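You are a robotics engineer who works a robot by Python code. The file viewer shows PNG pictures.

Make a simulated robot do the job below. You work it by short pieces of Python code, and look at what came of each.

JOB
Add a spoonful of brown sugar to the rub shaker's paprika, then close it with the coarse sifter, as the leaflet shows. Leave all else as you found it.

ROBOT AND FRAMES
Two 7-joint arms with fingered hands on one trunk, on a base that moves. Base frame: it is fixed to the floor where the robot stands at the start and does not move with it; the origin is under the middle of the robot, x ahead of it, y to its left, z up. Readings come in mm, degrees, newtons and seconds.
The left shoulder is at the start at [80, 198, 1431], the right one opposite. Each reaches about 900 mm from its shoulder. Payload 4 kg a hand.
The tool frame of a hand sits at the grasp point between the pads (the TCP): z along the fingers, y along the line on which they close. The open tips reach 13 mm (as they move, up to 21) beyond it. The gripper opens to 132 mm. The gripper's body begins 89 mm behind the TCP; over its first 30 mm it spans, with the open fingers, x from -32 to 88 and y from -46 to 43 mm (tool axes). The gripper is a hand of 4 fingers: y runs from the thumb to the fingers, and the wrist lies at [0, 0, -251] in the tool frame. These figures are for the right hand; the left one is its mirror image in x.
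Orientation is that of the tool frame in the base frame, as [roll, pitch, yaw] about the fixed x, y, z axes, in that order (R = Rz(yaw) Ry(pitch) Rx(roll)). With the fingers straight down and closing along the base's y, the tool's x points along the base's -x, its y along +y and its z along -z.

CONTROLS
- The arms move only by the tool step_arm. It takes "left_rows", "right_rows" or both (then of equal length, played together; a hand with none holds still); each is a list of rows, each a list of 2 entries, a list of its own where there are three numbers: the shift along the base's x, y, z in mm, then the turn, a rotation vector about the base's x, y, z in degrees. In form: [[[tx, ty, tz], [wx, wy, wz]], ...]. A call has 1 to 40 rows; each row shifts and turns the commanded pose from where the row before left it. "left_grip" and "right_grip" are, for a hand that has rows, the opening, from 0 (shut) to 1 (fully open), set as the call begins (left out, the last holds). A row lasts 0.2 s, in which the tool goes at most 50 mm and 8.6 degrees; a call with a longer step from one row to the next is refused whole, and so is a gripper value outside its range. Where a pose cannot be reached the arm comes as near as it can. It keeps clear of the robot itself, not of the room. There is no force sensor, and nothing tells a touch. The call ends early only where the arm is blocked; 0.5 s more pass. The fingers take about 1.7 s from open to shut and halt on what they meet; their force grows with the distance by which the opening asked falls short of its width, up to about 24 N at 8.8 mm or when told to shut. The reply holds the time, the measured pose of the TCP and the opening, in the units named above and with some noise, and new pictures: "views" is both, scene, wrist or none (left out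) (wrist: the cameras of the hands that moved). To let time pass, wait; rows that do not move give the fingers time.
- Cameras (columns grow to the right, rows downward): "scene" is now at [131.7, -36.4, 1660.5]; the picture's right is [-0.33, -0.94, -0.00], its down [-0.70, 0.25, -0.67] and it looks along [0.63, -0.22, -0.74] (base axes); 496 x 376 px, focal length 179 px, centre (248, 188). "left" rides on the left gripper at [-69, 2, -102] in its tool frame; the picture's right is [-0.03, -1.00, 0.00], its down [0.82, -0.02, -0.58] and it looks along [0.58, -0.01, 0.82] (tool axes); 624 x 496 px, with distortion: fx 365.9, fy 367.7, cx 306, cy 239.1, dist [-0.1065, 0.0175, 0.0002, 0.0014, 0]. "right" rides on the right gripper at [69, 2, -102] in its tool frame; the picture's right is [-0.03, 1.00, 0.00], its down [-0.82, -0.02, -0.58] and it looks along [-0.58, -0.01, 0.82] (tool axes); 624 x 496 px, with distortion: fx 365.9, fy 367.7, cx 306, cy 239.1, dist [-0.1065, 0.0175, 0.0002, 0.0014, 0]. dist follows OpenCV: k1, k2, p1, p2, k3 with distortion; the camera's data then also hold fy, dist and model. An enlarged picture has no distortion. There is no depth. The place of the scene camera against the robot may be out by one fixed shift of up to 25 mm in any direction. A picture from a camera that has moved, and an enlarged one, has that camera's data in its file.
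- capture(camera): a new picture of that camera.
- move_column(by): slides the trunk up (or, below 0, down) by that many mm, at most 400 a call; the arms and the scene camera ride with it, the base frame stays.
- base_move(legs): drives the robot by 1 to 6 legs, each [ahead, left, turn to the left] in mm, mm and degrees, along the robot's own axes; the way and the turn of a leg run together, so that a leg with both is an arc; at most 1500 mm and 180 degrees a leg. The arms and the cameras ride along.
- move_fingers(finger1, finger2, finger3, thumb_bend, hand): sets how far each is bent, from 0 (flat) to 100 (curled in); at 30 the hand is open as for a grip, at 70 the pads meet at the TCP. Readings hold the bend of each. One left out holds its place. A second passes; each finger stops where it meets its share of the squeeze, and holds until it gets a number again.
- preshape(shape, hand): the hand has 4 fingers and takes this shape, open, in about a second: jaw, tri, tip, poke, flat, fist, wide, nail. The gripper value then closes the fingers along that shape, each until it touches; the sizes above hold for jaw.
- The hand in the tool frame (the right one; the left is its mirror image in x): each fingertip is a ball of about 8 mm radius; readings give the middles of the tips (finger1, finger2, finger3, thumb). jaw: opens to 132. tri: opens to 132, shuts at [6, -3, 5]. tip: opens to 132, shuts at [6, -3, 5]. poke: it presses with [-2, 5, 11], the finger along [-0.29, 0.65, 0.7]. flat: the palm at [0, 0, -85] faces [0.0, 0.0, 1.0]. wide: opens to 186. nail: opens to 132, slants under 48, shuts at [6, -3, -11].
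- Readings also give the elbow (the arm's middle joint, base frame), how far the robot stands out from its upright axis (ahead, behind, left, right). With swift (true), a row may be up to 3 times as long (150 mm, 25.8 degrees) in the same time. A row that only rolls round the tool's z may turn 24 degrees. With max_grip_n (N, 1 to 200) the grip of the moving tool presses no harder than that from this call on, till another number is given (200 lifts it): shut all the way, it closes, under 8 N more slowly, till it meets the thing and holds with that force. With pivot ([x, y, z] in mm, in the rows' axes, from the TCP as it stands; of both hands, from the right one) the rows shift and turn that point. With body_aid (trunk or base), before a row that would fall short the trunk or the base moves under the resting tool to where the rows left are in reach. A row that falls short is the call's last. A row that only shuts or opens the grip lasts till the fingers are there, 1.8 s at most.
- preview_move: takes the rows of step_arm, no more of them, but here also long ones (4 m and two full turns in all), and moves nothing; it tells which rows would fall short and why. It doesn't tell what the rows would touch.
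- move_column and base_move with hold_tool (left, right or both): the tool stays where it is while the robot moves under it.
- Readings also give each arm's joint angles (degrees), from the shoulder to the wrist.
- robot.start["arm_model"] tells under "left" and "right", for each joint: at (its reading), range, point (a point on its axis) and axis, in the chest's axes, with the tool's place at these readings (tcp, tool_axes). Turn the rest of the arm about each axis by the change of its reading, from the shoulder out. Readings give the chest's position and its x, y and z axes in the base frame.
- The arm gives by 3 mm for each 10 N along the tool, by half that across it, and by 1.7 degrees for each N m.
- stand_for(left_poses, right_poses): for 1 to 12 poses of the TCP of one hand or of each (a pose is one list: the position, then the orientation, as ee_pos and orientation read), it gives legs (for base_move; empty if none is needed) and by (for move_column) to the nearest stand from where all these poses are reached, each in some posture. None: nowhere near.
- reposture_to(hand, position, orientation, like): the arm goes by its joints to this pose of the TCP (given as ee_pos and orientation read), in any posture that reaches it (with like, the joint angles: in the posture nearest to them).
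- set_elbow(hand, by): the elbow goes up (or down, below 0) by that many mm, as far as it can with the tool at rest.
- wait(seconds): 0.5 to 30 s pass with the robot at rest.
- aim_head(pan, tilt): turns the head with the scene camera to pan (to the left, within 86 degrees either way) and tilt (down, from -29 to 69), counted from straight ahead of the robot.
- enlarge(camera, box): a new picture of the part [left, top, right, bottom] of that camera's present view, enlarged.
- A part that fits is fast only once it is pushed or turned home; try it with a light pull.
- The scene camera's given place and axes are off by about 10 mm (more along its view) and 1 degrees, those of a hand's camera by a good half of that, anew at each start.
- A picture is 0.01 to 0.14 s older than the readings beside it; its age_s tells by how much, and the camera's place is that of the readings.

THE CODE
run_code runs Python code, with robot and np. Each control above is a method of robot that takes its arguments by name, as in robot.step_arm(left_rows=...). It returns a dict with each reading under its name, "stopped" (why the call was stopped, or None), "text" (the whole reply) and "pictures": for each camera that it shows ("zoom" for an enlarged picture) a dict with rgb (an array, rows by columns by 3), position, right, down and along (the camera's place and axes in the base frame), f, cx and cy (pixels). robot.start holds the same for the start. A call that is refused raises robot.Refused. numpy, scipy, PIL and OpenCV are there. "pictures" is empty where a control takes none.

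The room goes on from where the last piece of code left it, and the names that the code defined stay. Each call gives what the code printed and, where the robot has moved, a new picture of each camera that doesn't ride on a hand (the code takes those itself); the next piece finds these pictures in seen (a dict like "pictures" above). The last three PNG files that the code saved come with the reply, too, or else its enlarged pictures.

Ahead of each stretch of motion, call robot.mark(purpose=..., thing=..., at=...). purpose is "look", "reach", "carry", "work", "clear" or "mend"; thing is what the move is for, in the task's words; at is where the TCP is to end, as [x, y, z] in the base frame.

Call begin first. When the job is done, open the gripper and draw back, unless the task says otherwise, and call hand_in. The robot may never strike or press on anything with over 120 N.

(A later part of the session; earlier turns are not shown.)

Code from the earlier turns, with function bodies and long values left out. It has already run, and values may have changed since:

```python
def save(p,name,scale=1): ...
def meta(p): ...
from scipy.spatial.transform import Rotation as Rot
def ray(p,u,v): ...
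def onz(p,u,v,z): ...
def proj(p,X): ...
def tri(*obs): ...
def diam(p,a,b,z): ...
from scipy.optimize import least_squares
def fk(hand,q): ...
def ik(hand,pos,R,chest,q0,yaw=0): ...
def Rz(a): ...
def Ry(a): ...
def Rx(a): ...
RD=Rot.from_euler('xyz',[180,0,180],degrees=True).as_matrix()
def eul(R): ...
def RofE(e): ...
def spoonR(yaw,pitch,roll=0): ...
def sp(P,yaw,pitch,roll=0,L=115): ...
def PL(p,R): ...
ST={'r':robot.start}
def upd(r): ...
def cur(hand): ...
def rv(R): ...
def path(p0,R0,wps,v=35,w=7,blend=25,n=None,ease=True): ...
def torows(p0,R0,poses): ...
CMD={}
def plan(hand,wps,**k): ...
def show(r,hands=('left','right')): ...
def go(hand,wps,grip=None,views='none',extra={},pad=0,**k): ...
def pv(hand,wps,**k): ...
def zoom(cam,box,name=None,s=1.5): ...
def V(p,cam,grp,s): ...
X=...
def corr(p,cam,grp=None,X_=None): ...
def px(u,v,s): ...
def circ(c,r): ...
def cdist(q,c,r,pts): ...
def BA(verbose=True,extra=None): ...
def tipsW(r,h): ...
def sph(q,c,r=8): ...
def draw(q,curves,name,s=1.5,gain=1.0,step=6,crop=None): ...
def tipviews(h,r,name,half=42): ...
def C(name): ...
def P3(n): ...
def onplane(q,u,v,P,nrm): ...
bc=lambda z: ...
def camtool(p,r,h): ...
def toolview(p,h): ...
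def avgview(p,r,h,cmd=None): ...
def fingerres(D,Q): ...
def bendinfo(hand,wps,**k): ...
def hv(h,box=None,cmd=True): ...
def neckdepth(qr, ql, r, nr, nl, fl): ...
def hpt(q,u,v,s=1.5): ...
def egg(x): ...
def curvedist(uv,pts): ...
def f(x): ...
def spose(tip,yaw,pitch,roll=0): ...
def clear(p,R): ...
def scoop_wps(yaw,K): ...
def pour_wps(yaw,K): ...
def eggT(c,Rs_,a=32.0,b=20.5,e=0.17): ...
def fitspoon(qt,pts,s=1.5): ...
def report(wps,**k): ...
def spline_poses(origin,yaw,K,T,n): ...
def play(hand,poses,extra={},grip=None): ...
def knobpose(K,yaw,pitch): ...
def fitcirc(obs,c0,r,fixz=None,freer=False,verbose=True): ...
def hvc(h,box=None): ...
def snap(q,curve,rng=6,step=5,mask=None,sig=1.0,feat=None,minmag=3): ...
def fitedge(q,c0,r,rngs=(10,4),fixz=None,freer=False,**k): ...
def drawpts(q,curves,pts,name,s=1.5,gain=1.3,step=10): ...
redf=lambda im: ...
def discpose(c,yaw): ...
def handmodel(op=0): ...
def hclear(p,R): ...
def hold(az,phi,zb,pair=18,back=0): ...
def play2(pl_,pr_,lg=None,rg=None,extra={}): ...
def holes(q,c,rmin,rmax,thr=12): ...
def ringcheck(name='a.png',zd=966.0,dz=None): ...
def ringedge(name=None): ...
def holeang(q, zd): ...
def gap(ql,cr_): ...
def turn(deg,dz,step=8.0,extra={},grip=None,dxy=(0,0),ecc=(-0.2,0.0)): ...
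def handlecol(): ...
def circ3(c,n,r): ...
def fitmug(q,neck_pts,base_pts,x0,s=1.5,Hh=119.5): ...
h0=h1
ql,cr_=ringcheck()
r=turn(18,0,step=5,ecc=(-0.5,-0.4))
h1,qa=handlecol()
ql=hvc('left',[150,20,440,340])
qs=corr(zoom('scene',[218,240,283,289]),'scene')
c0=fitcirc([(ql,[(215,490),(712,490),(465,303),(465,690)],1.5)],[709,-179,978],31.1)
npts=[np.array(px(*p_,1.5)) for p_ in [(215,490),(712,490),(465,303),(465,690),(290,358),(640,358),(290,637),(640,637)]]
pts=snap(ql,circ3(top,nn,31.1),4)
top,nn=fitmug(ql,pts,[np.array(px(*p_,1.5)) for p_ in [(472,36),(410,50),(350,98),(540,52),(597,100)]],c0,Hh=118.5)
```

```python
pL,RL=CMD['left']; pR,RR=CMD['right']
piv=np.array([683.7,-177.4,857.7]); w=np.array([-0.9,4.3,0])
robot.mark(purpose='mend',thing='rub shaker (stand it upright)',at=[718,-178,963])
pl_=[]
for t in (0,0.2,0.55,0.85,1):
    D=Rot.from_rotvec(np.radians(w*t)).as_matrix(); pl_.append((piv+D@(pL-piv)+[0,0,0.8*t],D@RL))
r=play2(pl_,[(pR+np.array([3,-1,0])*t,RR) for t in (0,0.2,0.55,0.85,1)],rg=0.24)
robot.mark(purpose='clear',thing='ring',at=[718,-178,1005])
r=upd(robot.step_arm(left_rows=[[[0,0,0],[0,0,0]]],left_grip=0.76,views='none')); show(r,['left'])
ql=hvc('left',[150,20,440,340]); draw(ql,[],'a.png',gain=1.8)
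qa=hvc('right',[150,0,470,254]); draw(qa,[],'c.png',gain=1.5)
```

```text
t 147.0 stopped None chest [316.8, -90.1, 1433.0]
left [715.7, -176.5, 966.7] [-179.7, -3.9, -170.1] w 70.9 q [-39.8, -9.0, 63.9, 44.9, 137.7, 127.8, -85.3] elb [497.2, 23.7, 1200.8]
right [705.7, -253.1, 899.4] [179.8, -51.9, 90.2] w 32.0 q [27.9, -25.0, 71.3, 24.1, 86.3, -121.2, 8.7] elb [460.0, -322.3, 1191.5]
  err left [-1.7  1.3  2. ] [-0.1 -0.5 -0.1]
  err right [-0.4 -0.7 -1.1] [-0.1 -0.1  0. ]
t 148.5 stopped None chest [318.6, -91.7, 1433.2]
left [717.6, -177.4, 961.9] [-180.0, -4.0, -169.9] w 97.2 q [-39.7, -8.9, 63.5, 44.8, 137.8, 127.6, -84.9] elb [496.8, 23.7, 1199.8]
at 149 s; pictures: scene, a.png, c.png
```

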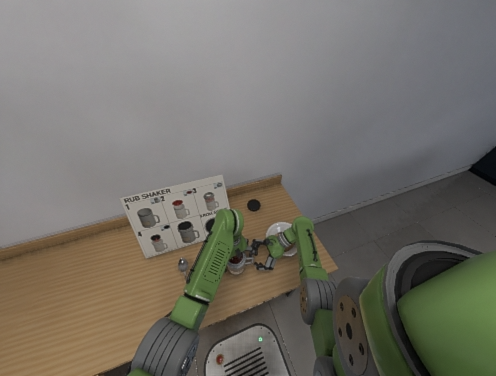

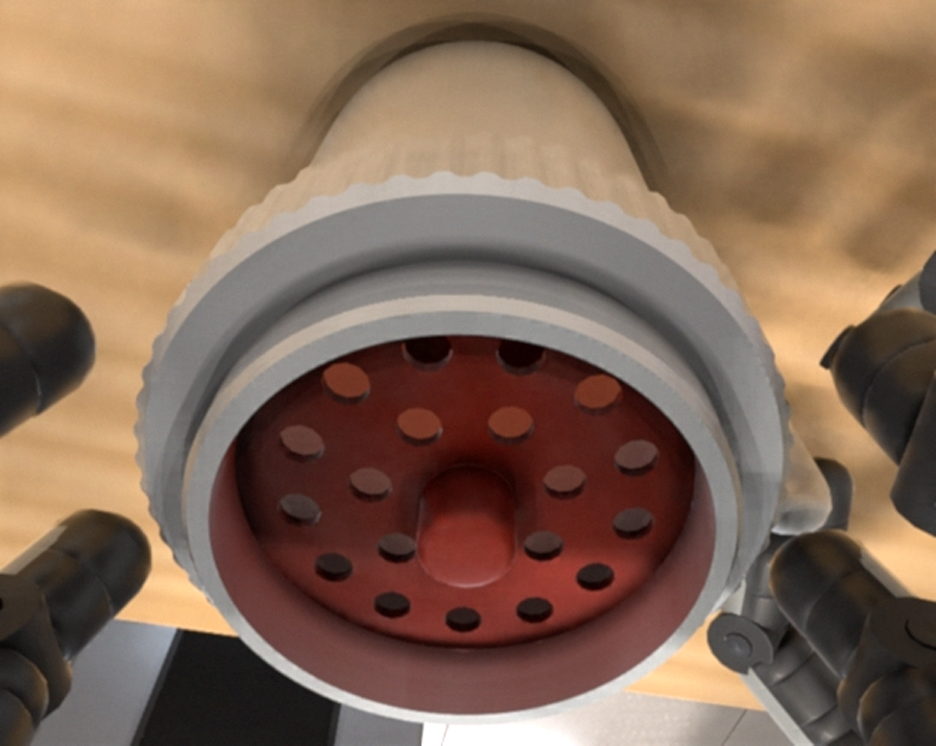

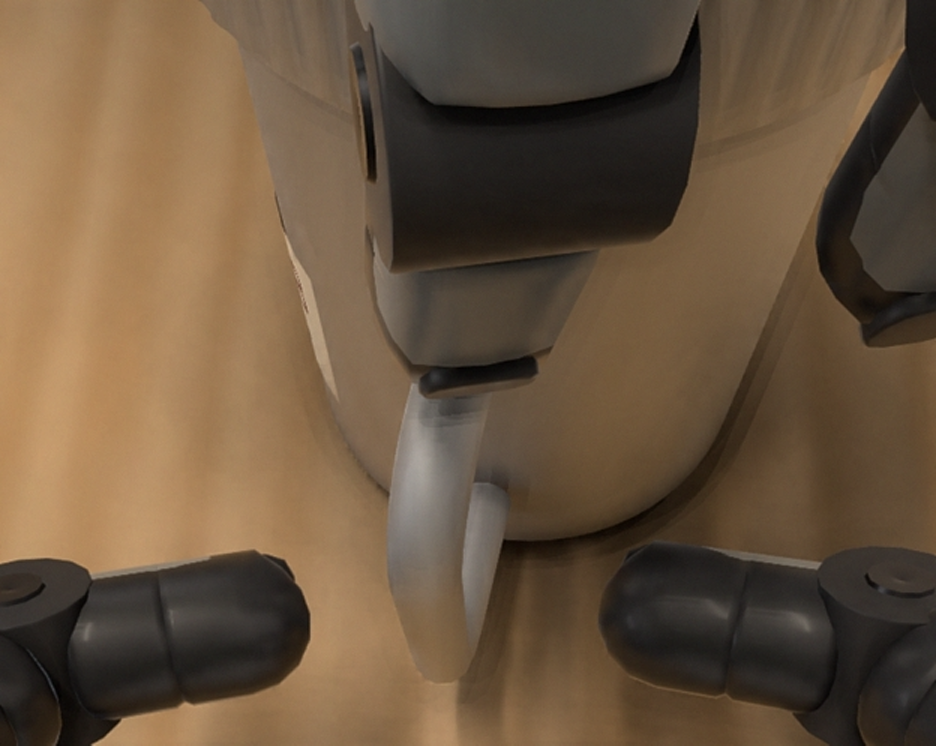

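```python
pL,RL=CMD['left']; pR,RR=CMD['right']; CMD['left']=(pL+[0,0,-2],RL); pL=CMD['left'][0]
RLp=Rx(-20)@Rz(90)@RD
wl=[(pL+[2,0,46],spoonR(10,0)),([735,-60,1012],spoonR(40,-3)),([725,150,1003],RLp)]
wr=[(pR-RR@[0,0,30]+[0,0,8],RR),([745,-320,975],spoonR(-75,30)),([850,-350,965],spoonR(-10,-8))]
pr_=path(pR,RR,wr,v=30,w=7.5,blend=22); pl_=path(pL,RL,wl,v=25,w=7.5,blend=12,n=len(pr_))
ch=ST['r']['chest position']; q=np.array(ST['r']['right_joint angles']); q2=np.array(ST['r']['left_joint angles'])
for (pp,R_),(pp2,R2) in zip(pr_,pl_):
    q,e=ik('right',pp,R_,ch,q); q2,e=ik('left',pp2,R2,ch,q2); print(pp.round(0),hclear(pp,R_)[[0,1,3]].round(0),q.round(0),'|',pp2.round(0),q2.round(0))
print(robot.preview_move(right_rows=torows(pR,RR,pr_),left_rows=torows(pL,RL,pl_))['text'])
```

```text
[ 706. -259.  908.] [17. 30. 32.] [  29.  -26.   73.   24.   87. -123.   10.] | [ 718. -178.  971.] [-40.  -9.  65.  45. 137. 129. -86.]
[ 708. -273.  923.] [22. 43. 47.] [  30.  -26.   76.   23.   88. -127.   12.] | [ 719. -178.  990.] [-41. -11.  68.  46. 134. 131. -87.]
[ 715. -287.  938.] [28. 56. 63.] [  29.  -25.   79.   23.   86. -130.   14.] | [ 720. -171. 1008.] [-41. -14.  72.  47. 131. 133. -87.]
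[ 726. -298.  951.] [33. 67. 78.] [  26.  -24.   82.   24.   82. -132.   16.] | [ 723. -148. 1010.] [-38. -17.  74.  50. 129. 134. -84.]
[ 736. -310.  964.] [42. 81. 92.] [  24.  -23.   83.   25.   79. -134.   17.] | [ 727. -123. 1010.] [-36. -21.  75.  53. 128. 135. -81.]
[ 747. -320.  973.] [ 51.  92. 103.] [  22.  -21.   83.   26.   75. -135.   16.] | [ 730.  -99. 1011.] [-33. -24.  76.  56. 127. 136. -79.]
[ 757. -323.  974.] [ 53.  98. 104.] [  20.  -19.   81.   28.   72. -136.   12.] | [ 733.  -74. 1012.] [-30. -27.  77.  58. 126. 136. -76.]
[ 767. -326.  973.] [ 53. 103. 104.] [  18.  -17.   79.   31.   69. -135.    6.] | [ 734.  -50. 1012.] [-26. -29.  77.  61. 127. 137. -74.]
[ 778. -329.  972.] [ 53. 107. 104.] [  16.  -15.   76.   34.   66. -134.    1.] | [ 733.  -25. 1010.] [-21. -32.  77.  64. 129. 138. -73.]
[ 788. -332.  971.] [ 52. 111. 104.] [  14.  -14.   74.   37.   62. -133.   -5.] | [ 732.   -0. 1009.] [-15. -34.  77.  66. 131. 138. -73.]
[ 798. -335.  970.] [ 52. 114. 104.] [  13.  -13.   71.   40.   58. -131.  -11.] | [ 731.   24. 1008.] [ -9. -35.  77.  67. 134. 139. -72.]
[ 808. -338.  969.] [ 52. 117. 104.] [  12.  -12.   68.   43.   54. -129.  -18.] | [ 730.   49. 1007.] [ -3. -36.  76.  68. 136. 140. -72.]
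[ 818. -341.  968.] [ 54. 120. 105.] [  10.  -12.   66.   46.   51. -127.  -25.] | [ 729.   74. 1006.] [  3. -36.  76.  68. 137. 141. -73.]
[ 829. -344.  967.] [ 53. 124. 105.] [   9.  -11.   63.   49.   47. -124.  -32.] | [ 727.   98. 1005.] [  9. -36.  76.  67. 139. 143. -73.]
[ 839. -347.  966.] [ 52. 127. 103.] [   8.  -11.   61.   52.   43. -121.  -40.] | [ 726.  123. 1004.] [ 15. -35.  76.  65. 140. 144. -73.]
[ 846. -349.  965.] [ 52. 127. 102.] [   8.  -11.   59.   54.   40. -118.  -46.] | [ 725.  141. 1003.] [ 20. -34.  76.  64. 141. 145. -74.]
[ 850. -350.  965.] [ 52. 128. 101.] [   8.  -11.   58.   55.   39. -116.  -49.] | [ 725.  150. 1003.] [ 22. -33.  75.  63. 141. 146. -74.]
every row is in reach
left fingertips at the last pose, as now bent (base frame): [[667.0, 165.0, 992.0], [668.0, 132.0, 1004.0], [784.0, 132.0, 1004.0], [783.0, 167.0, 992.0]]
right fingertips at the last pose, as now bent (base frame): [[836.0, -324.0, 972.0], [871.0, -330.0, 977.0], [862.0, -377.0, 977.0], [827.0, -371.0, 972.0]]
at 149 s; pictures: scene
```

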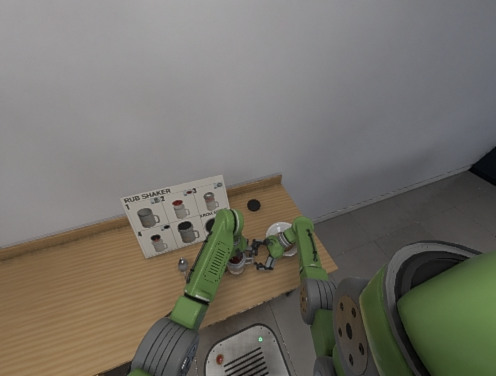

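```python
robot.mark(purpose='reach',thing='black cap (left hand draws clear)',at=[1000,-370,875])
r=play2(pl_,pr_,rg=0.72); print(r['right_fingertips'])
if not r['stopped']:
    r=upd(robot.base_move(legs=[[50,0,0]])); CMD.clear(); show(r); print(r['robot x, y, heading'])
    q=corr(zoom('scene',[195,225,295,301]),'scene'); draw(q,[],'a.png',s=2)
    ql=hv('left',[230,280,400,415]); draw(ql,[],'b.png',gain=1.5); zl30=ql
    qa=hv('right'); draw(qa,[circ([X['cx'],X['cy'],X['cz']+2],X['cr'])],'c.png',gain=1.3); pr30=qa
```

```text
t 153.0 stopped None chest [317.9, -88.7, 1433.2]
left [727.5, 150.0, 1003.4] [179.7, -19.7, -89.5] w 97.1 q [20.8, -33.2, 76.4, 62.2, 141.8, 145.3, -72.2] elb [441.4, 125.8, 1198.3]
right [849.1, -351.0, 964.3] [-179.8, 7.9, 170.2] w 92.3 q [7.7, -11.0, 58.9, 54.7, 38.4, -116.3, -49.1] elb [508.4, -303.6, 1183.2]
  err left [2.5 0.  0.4] [0.3 0.3 0.4]
  err right [-0.9 -1.  -0.7] [-0.2  0.1  0.2]
[[18.5, 55.2, 4.7], [-18.1, 54.5, 5.2], [-18.4, -55.3, 5.0], [17.7, -56.3, 5.2]]
t 154.6 stopped None chest [372.9, -88.5, 1431.7]
left [781.8, 149.9, 1002.3] [179.7, -19.9, -89.6] w 97.1 q [21.0, -33.3, 76.4, 62.4, 142.0, 145.2, -72.4] elb [490.2, 127.0, 1195.7]
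right [905.2, -350.0, 961.5] [-179.8, 7.6, 170.2] w 92.3 q [7.7, -10.8, 58.8, 54.6, 38.3, -116.2, -49.1] elb [563.3, -302.5, 1187.7]
[371.0, -86.4, -0.2]
at 155 s; pictures: scene, a.png, b.png, c.png
```

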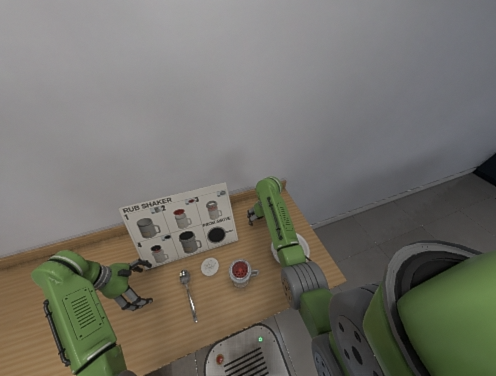

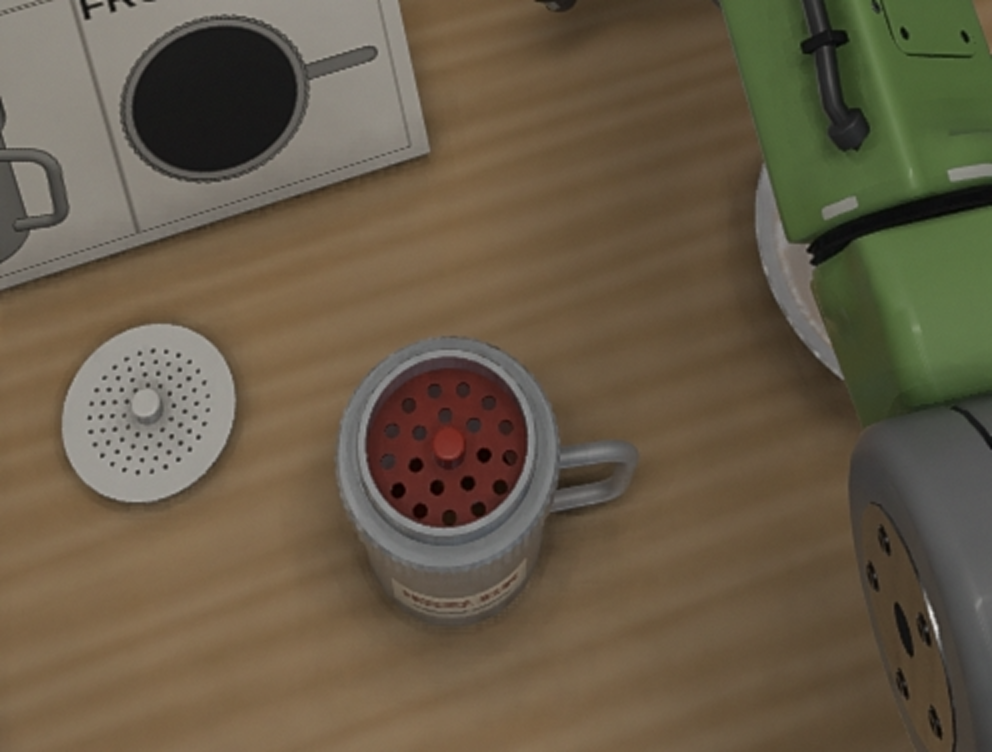

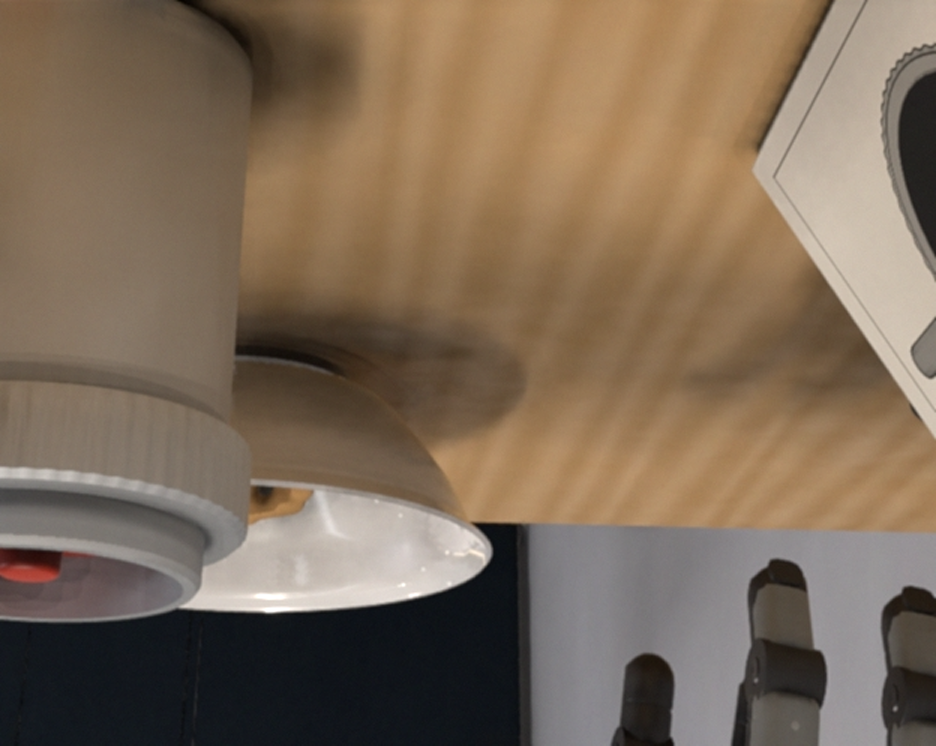

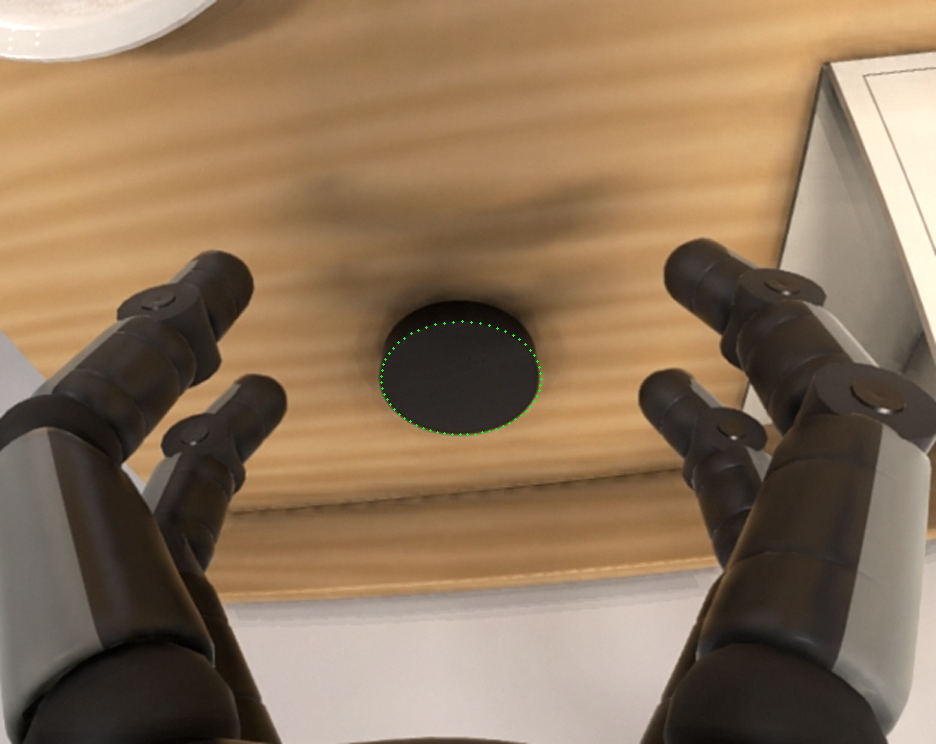

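```python
qa=hv('right',[235,185,380,300]); capc,pts=fitedge(qa,[X['cx'],X['cy'],874.5],37.5,rngs=(8,3),mask=lambda i,uv:uv[1]>270)
CMD['right']=cur('right'); RC=spoonR(-10,-4); CP=np.array([1000.0,-370.0,874.5])
Pc=CP+[0,0,-3.6]-RC@[0,0,5]
wps=[(Pc+[-8,0,42],RC),(Pc+[0,0,22],RC)]
rr=pv('right',wps+[(Pc,RC)],v=30,blend=20)
if 'every row' in rr['text']:
    r=go('right',wps,v=30,blend=20); print(r['right_fingertips'])
    qa=hvc('right',[165,70,450,297]); p,R=CMD['right']
    capc,pts=fitedge(qa,CP,37.5,rngs=(14,6,3),mask=lambda i,uv:uv[1]>250)
    drawpts(qa,[circ(capc,37.5),circ(capc-[0,0,15.1],37.5)],pts,'a.png',gain=1.8)
```

```text
edge fit [1000.37, -370.33, 874.59] 37.5 n 41 inliers 41
every row is in reach
right fingertips at the last pose, as now bent (base frame): [[988.0, -312.0, 874.0], [1024.0, -319.0, 877.0], [1004.0, -427.0, 877.0], [969.0, -422.0, 874.0]]
t 156.6 stopped None chest [368.3, -89.2, 1433.3]
right [993.6, -369.1, 901.3] [-179.8, 4.2, 170.2] w 92.3 q [8.6, 26.4, 29.2, 29.0, 28.9, -96.3, -59.5] elb [675.6, -322.2, 1218.8]
  err [-6.1  0.8  3.4] [-0.2 -0.2  0.2] rows 7
[[18.5, 55.2, 4.7], [-18.1, 54.5, 5.2], [-18.4, -55.3, 5.0], [17.7, -56.3, 5.2]]
edge fit [1006.85, -369.82, 870.87] 37.5 n 45 inliers 45
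at 157 s; pictures: scene, a.png
```

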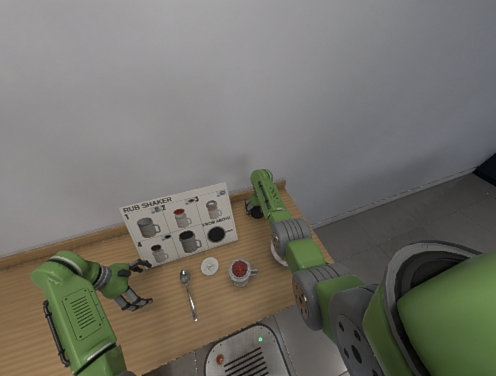

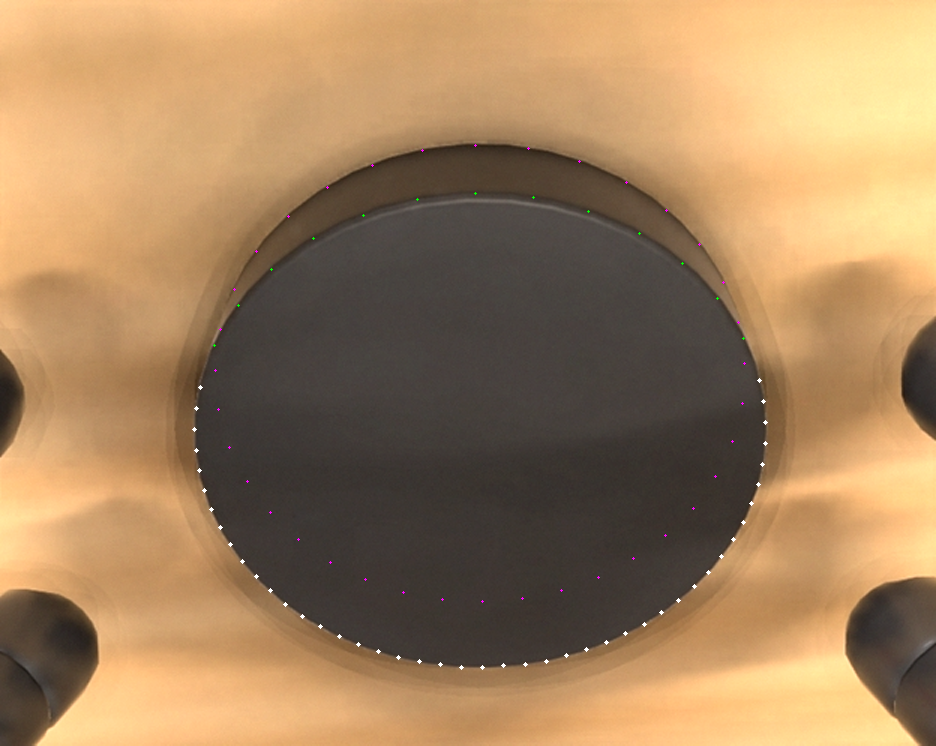

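```python
p,R=CMD['right']; e=np.array([-6.2,0.4,3.5]); CMD['right']=(p+e,R); capc=capc+e
Pc=capc+[0,0,-3.5]-R@[0,0.4,5]; p=CMD['right'][0]; print(Pc)
r=play('right',[(p+(Pc-p)*[a,a,b],R) for a,b in [(0.45,0.2),(0.9,0.55),(1,0.87),(1,1)]])
def capfit(c0,name=None):
    qa=hvc('right',[150,120,470,374]); c_,pts=fitedge(qa,c0,37.5,rngs=(14,6,3),mask=lambda i,uv:uv[1]>215)
    if name: drawpts(qa,[circ(c_,37.5),circ(c_-[0,0,15.1],37.5)],pts,name,gain=1.8)
    p,R=CMD['right']; print(' cap top in tool',R.T@(c_-p)); return c_
c_=capfit(capc,'a.png')
```

```text
[1000.2 -369.8  875.9]
t 157.7 stopped None chest [368.7, -89.1, 1433.3]
right [1001.8, -368.0, 876.9] [-179.7, 4.0, 170.1] w 92.3 q [8.3, 32.9, 21.1, 25.2, 26.0, -89.3, -62.1] elb [690.1, -319.2, 1220.9]
  err [1.6 1.8 1. ] [-0.3  0.1  0.1] rows 4
edge fit [999.73, -371.07, 872.33] 37.5 n 37 inliers 37
 cap top in tool [ 0.5 -1.4  3.5]
at 158 s; pictures: scene, a.png
```

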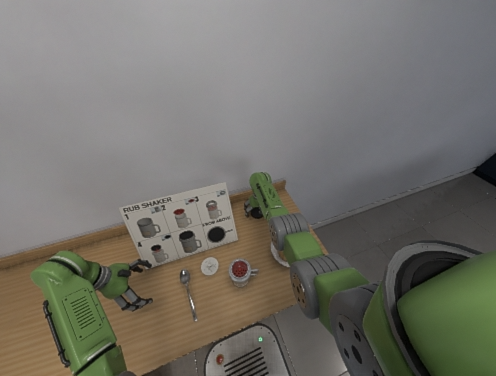

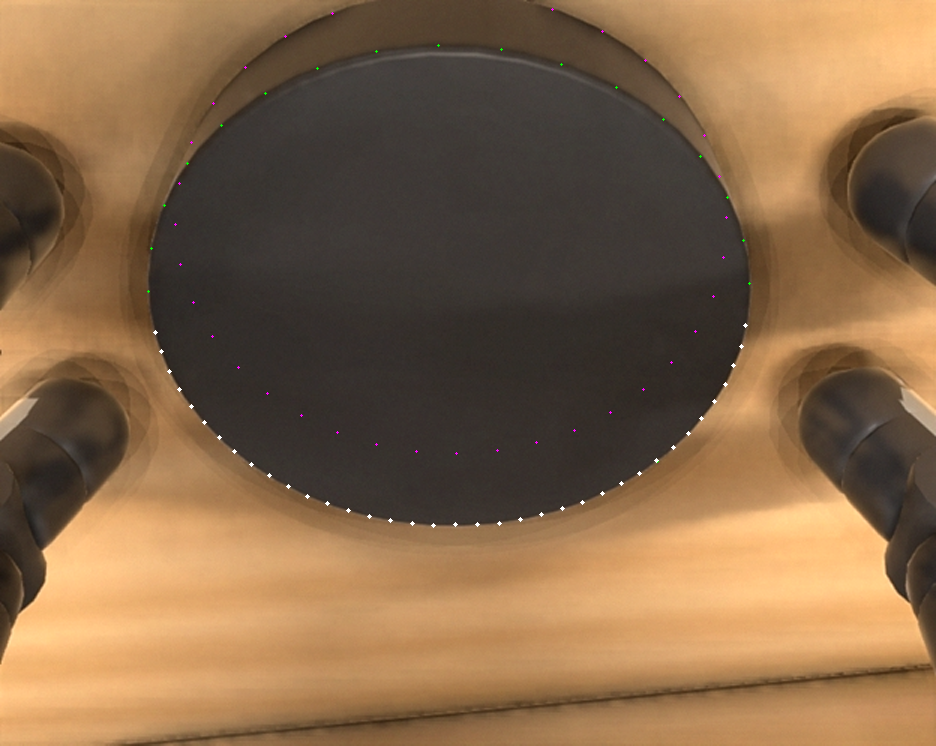

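```python
p,R=CMD['right']; P=p+R@[0.3,-0.9,0]+[0,0,-2.3]
r=play('right',[(P,R)]*6,grip=0,extra=dict(max_grip_n=12)); print(r['right_fingertips'])
c_=capfit(c_,'a.png')
robot.mark(purpose='carry',thing='black cap',at=[float(x) for x in P+[0,0,22]])
r=play('right',[(P+[0,0,4],R),(P+[-1,0,13],R),(P+[-2,0,22],R)]); print(r['right_fingertips'])
c_=capfit(c_+[-2,0,22],'b.png'); p,R=CMD['right']; CT=R.T@(c_-p)
ql=hv('left',[165,335,285,431]); draw(ql,[],'c.png',gain=1.5)
```

```text
t 160.0 stopped None chest [368.8, -89.2, 1433.3]
right [1000.9, -371.4, 876.6] [-179.8, 4.1, 170.1] w 65.3 q [8.5, 33.3, 20.5, 25.0, 25.8, -88.7, -62.6] elb [691.7, -324.3, 1222.4]
  err [ 1.1 -0.8  3.1] [-0.2 -0.1  0.1] rows 6
[[18.1, 38.4, 2.3], [-18.2, 36.5, -0.6], [-18.2, -38.0, -1.1], [17.7, -39.5, 3.4]]
edge fit [1001.54, -371.34, 877.55] 37.5 n 24 inliers 20
 cap top in tool [-2.1 -0.4 -3.9]
t 161.2 stopped None chest [368.7, -89.2, 1433.3]
right [998.8, -369.9, 898.8] [-179.8, 4.1, 170.1] w 65.3 q [8.5, 28.9, 27.0, 27.4, 28.1, -94.5, -60.2] elb [683.3, -321.8, 1223.9]
  err [1.  0.7 3.3] [-0.2 -0.1  0.1] rows 3
[[18.1, 38.4, 2.3], [-18.2, 36.5, -0.6], [-18.2, -38.0, -1.1], [17.7, -39.5, 3.4]]
edge fit [1001.94, -371.71, 898.53] 37.5 n 36 inliers 28
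 cap top in tool [-4.5 -0.4 -2.7]
at 161 s; pictures: scene, a.png, b.png, c.png
```

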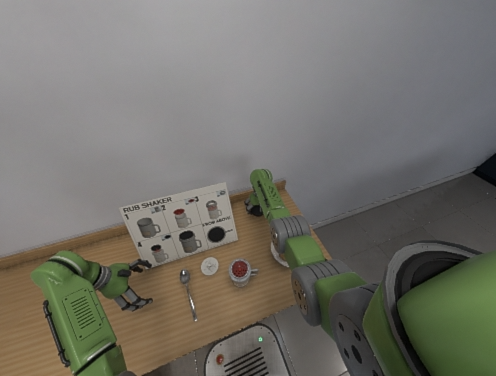

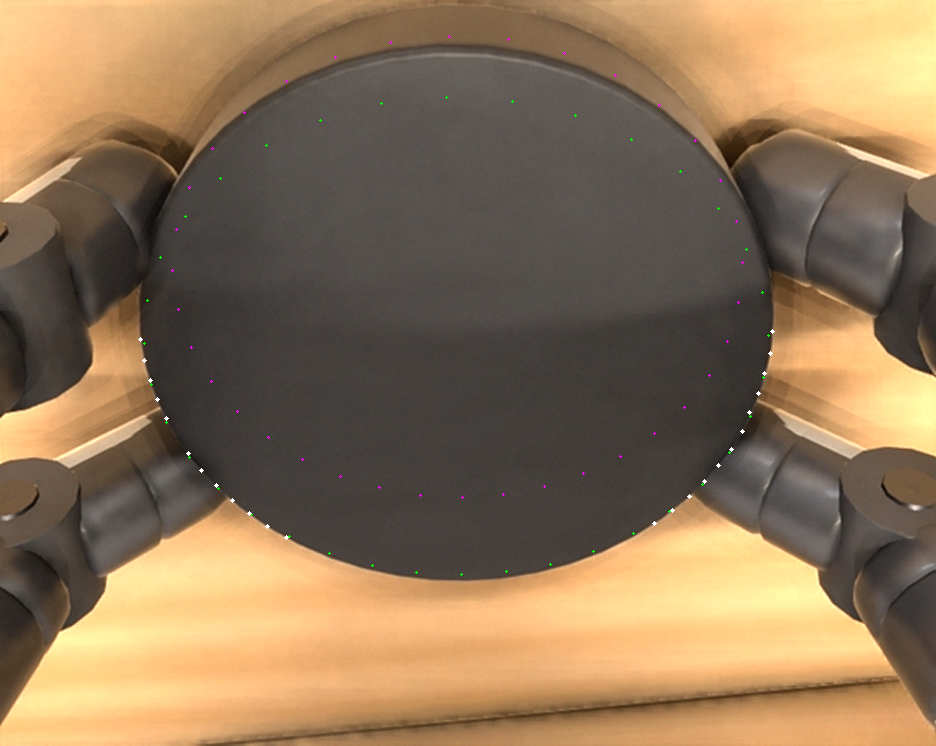

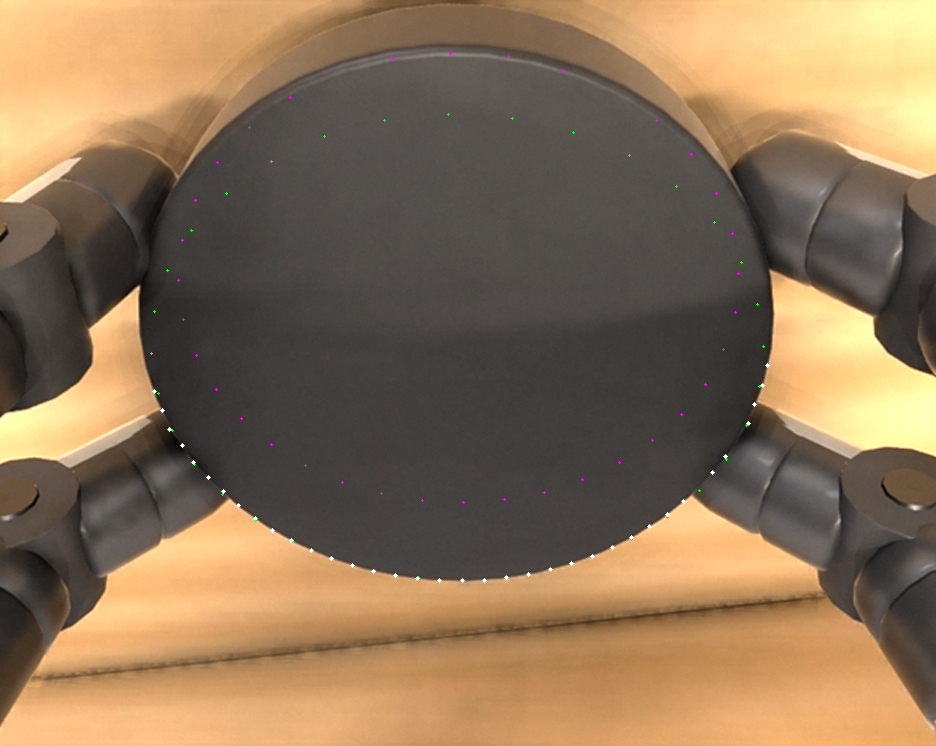

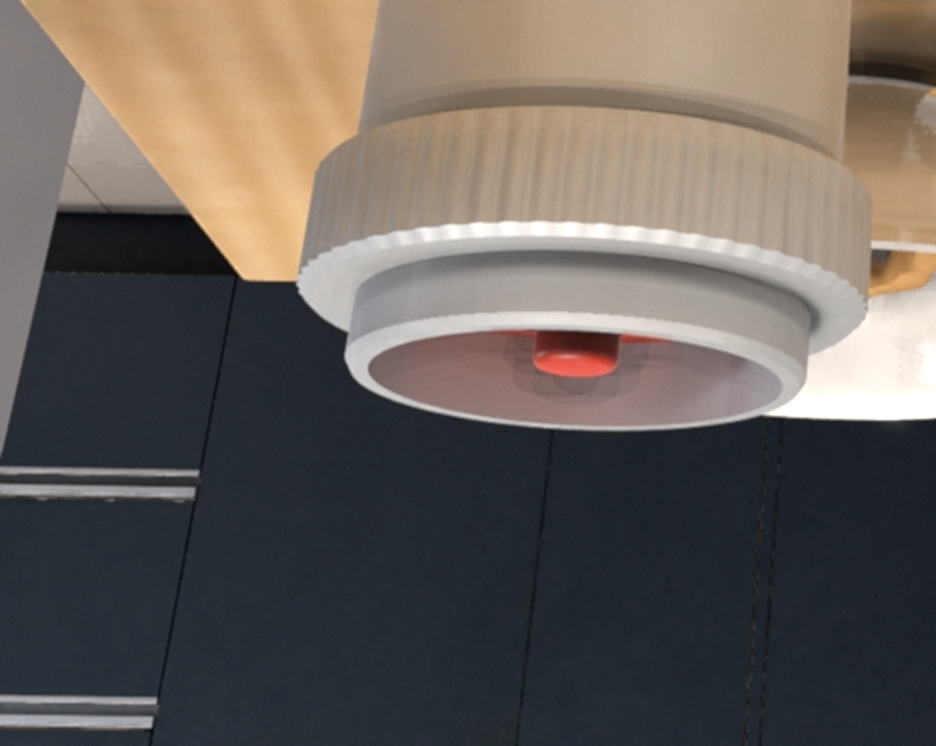

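```python
qa=hvc('right',[150,120,470,374])
draw(qa,[],'a.png',s=1.5,gain=2.0)
qf=hvc('right',[0,0,624,496])
draw(qf,[],'b.png',s=1.5,gain=1.5)
```

```text
at 161 s; pictures: a.png, b.png
```

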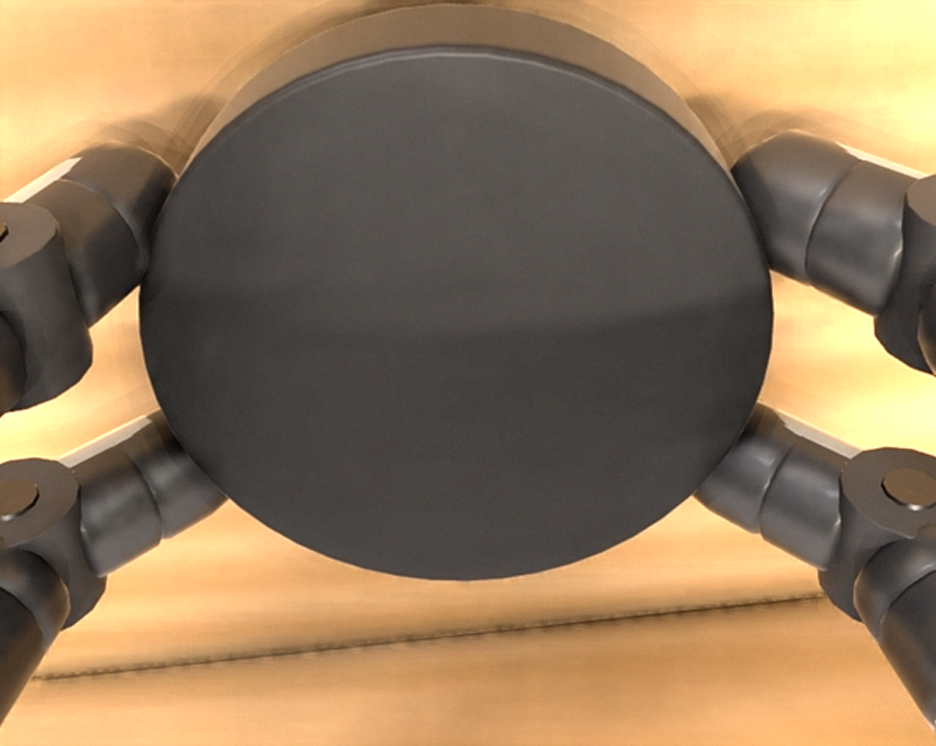

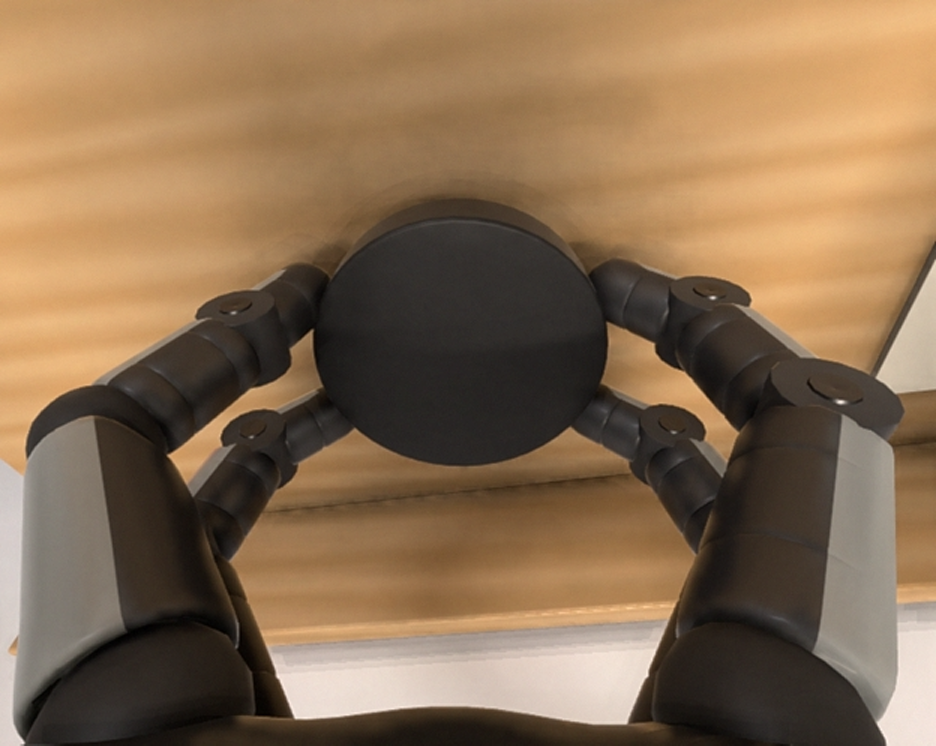

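```python
def capfit3(c0,n0,name=None,box=[150,120,470,374],manual=None,r=37.5,h=15.1):
    qa=hvc('right',box); qt=qa['tool']
    def un(x): 
        n=np.array([x[3],x[4],1.]); n/=np.linalg.norm(n); return x[:3],n
    x=np.r_[c0,n0[0]/n0[2],n0[1]/n0[2]]
    if manual is not None:
        top=[np.array(px(*p,1.5)) for p in manual[0]]; bot=[np.array(px(*p,1.5)) for p in manual[1]]
        def f(x):
            c,n=un(x); return np.r_[curvedist(proj(qt,circ3(c,n,r)),top),curvedist(proj(qt,circ3(c+h*n,n,r)),bot)]
        s=least_squares(f,x); x=s.x; print('manual',un(x),s.fun.round(1))
    for rng in (5,3):
        c,n=un(x); cu=circ3(c,n,r); uv=proj(qt,cu); vm=uv[:,1].mean()
        top=snap(qt,cu,rng,step=2,mask=lambda i,u:u[1]>vm-20,minmag=1.5)
        cb=circ3(c+h*n,n,r); uvb=proj(qt,cb)
        bot=snap(qt,cb,rng,step=2,mask=lambda i,u:u[1]<uvb[:,1].min()+70,minmag=1.0)
        def f(x):
            c,n=un(x); return np.r_[curvedist(proj(qt,circ3(c,n,r)),top),curvedist(proj(qt,circ3(c+h*n,n,r)),bot)]
        s=least_squares(f,x,loss='cauchy',f_scale=0.7); x=s.x
    c,n=un(x); print('cap top in tool',c.round(2).tolist(),'n',n.round(4).tolist(),'tilt deg',np.degrees(np.arctan2(n[:2],n[2])).round(2).tolist(),len(top),len(bot),'med',np.median(np.abs(s.fun)).round(2))
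    if name: draw(qt,[circ3(c,n,r),circ3(c+h*n,n,r)],name,s=1.5,gain=2.0,step=3)
    return c,n
cc,cn=capfit3([0,0,-5],[0,0,1],'a.png',manual=([(140,300),(773,305),(455,45),(460,580),(230,497),(695,497),(300,548),(620,548)],[(455,3),(300,40),(620,43)]))
p,R=CMD['right']; print(p+R@cc, R@cn)
print(ST['r']['text'])
```

```text
manual (array([ 2.2, -0.4, -5.1]), array([-0.,  0.,  1.])) [-1.6 -1.9 -0.9 -1.1 -0.5  0.4  2.3  0.7 -0.5  1.5  2.1]
cap top in tool [1.88, -0.46, -4.38] n [-0.0411, 0.0066, 0.9991] tilt deg [-2.36, 0.38] 99 41 med 0.23
[ 995.6 -370.7  899.8] [ 0.1 -0.  -1. ]
t: 161.2
left_ee_pos: [777.0, 148.9, 1002.7]
left_orientation: [179.9, -19.9, -89.7]
left_gripper_width: 97.1
left_shape: jaw
left_bend: [40.0, 40.0, 40.0, 41.0]
left_fingertips: [[-18.5, 59.1, 5.2], [18.6, 57.8, 5.1], [18.0, -58.2, 5.1], [-18.8, -58.1, 5.1]]
left_joint angles: [21.1, -33.4, 76.4, 62.5, 142.1, 145.2, -72.3]
left_elbow: [489.6, 124.1, 1196.7]
right_ee_pos: [998.8, -369.9, 898.8]
right_orientation: [-179.8, 4.1, 170.1]
right_gripper_width: 65.3
right_shape: nail
right_bend: [52.0, 54.0, 53.0, 47.0]
right_fingertips: [[18.1, 38.4, 2.3], [-18.2, 36.5, -0.6], [-18.2, -38.0, -1.1], [17.7, -39.5, 3.4]]
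right_joint angles: [8.5, 28.9, 27.0, 27.4, 28.1, -94.5, -60.2]
right_elbow: [683.3, -321.8, 1223.9]
right joints allow a turn about the tool's z of: [230.0, -110.0]
trunk travel left (down, up): [-842.0, -2.0]
robot x, y, heading: [370.6, -86.5, -0.2]
stands out: [671.0, 275.0, 381.0, 358.0]
chest position: [368.7, -89.2, 1433.3]
chest axes: [[1.0, 0.0003, -0.0024], [-0.0003, 1.0, 0.0001], [0.0024, -0.0001, 1.0]]
head pan, tilt: [-19.5, 47.9]
at 161 s; pictures: a.png
```

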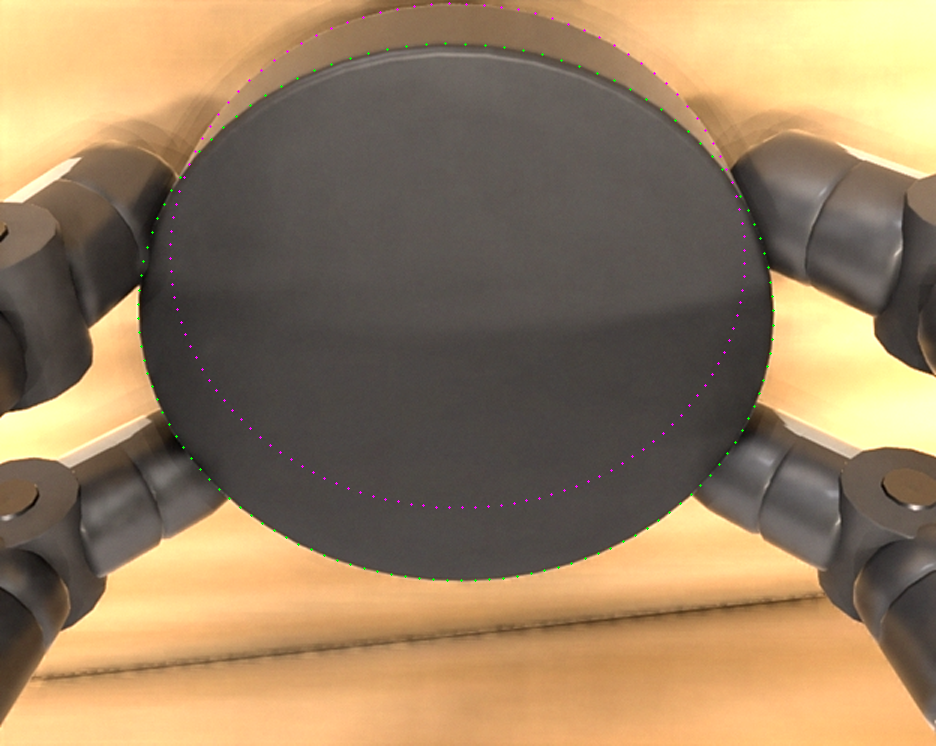

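```python
def capR(yaw,cn):
    R=spoonR(yaw,0); n=R@cn; ax=np.cross(n,[0,0,-1]); 
    return Rot.from_rotvec(ax/np.linalg.norm(ax)*np.arcsin(np.linalg.norm(ax))).as_matrix()@R
SH=np.array([718.5,-177.5])
for yaw in (-10,10,25,40,50):
    R=capR(yaw,cn); P=np.r_[SH,1010]-R@cc
    print(yaw,P)
    pv('right',[(np.array([950,-338,975.]),capR(-10+(yaw+10)*0.2,cn)),(np.array([800,-232,1010.]),capR(-10+(yaw+10)*0.75,cn)),(P,R),(P-[0,0,32],R)])
```

```text
-10 [ 720.2 -177.4 1005.5]
every row is in reach
right fingertips at the last pose, as now bent (base frame): [[712.0, -136.0, 973.0], [747.0, -144.0, 975.0], [734.0, -218.0, 976.0], [698.0, -214.0, 973.0]]
10 [ 720.1 -176.8 1005.5]
every row is in reach
right fingertips at the last pose, as now bent (base frame): [[698.0, -142.0, 973.0], [734.0, -137.0, 975.0], [747.0, -211.0, 976.0], [712.0, -219.0, 973.0]]
25 [ 719.9 -176.4 1005.5]
every row is in reach
right fingertips at the last pose, as now bent (base frame): [[690.0, -149.0, 973.0], [723.0, -135.0, 975.0], [755.0, -203.0, 976.0], [723.0, -220.0, 973.0]]
40 [ 719.5 -176.1 1005.5]
every row is in reach
right fingertips at the last pose, as now bent (base frame): [[683.0, -158.0, 973.0], [712.0, -136.0, 975.0], [761.0, -194.0, 976.0], [734.0, -218.0, 973.0]]
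50 [ 719.3 -175.9 1005.5]
every row is in reach
right fingertips at the last pose, as now bent (base frame): [[680.0, -165.0, 973.0], [705.0, -138.0, 975.0], [763.0, -187.0, 976.0], [741.0, -216.0, 973.0]]
at 161 s; pictures: scene
```

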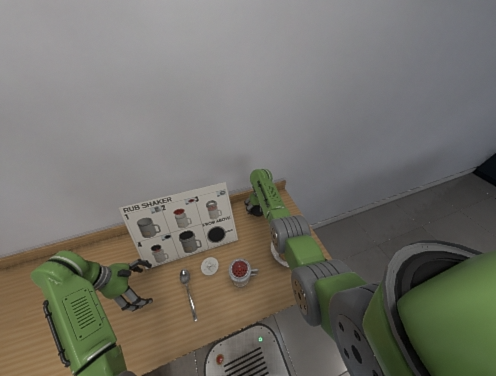

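```python
chest=ST['r']['chest position']
def wpsfor(yaw):
    R=capR(yaw,cn); P=np.r_[SH,1012]-R@cc
    return [(np.array([945,-365,960.]),capR(-10+(yaw+10)*0.1,cn)),(np.array([815,-300,1012.]),capR(-10+(yaw+10)*0.55,cn)),(P,R)]
for yaw in (-10,15,35,50):
    q=np.array(ST['r']['right_joint angles'],float); ps=path(*CMD['right'],wpsfor(yaw))
    out=[]
    for P,R in ps:
        q,e=ik('right',P,R,chest,q); out.append(np.r_[q,e])
    print(yaw); print(np.array(out)[[len(out)//2,-1]].round(0))
```

```text
-10
[[   3.  -27.   82.   49.   51. -136.  -32.    0.]
 [ -21.  -54.   92.   64.   50. -133.  -10.    0.]]
15
[[   2.  -26.   80.   51.   51. -137.  -43.    0.]
 [ -22.  -51.   88.   67.   51. -137.  -32.    0.]]
35
[[   2.  -26.   79.   53.   52. -139.  -53.    0.]
 [ -23.  -49.   85.   70.   52. -139.  -49.    0.]]
50
[[   2.  -26.   77.   55.   52. -139.  -60.    0.]
 [ -23.  -48.   82.   73.   53. -141.  -63.    0.]]
at 161 s; pictures: none, as the robot has not moved
```

```python
YAW=45
wps=wpsfor(YAW)
robot.mark(purpose='carry',thing='black cap',at=wps[-1][0].round(0).tolist())
r=go('right',wps,v=28,w=6,blend=40)
print(r['right_joint angles'],r['right_fingertips'])
if 'right' in CMD:
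    cc,cn=capfit3(cc,cn,None)
    qa=hvc('right',[150,60,470,314]); draw(qa,[circ([*SH,978],33.8),circ([*SH,966.4],43.4)],'a.png',s=1.5,gain=1.5)
ql=hv('left',[145,305,305,433]); draw(ql,[circ([*SH,978],33.8),circ([*SH,966.4],43.4)],'b.png',s=1.5,gain=1.3)
```

```text
t 165.9 stopped None chest [366.4, -89.5, 1430.6]
right [722.8, -177.5, 1008.9] [-180.0, -2.0, -134.9] w 65.4 q [-22.4, -48.2, 84.2, 71.2, 53.2, -140.2, -58.8] elb [448.0, -287.2, 1206.6]
  err [ 3.4 -1.5  1.4] [0.5 0.  0.1] rows 17
[-22.4, -48.2, 84.2, 71.2, 53.2, -140.2, -58.8] [[18.1, 38.4, 2.3], [-18.3, 37.6, -1.0], [-18.2, -38.0, -1.1], [17.7, -39.7, 3.7]]
cap top in tool [1.67, -0.12, -4.33] n [-0.0331, 0.0018, 0.9995] tilt deg [-1.89, 0.1] 99 41 med 0.22
at 166 s; pictures: scene, a.png, b.png
```

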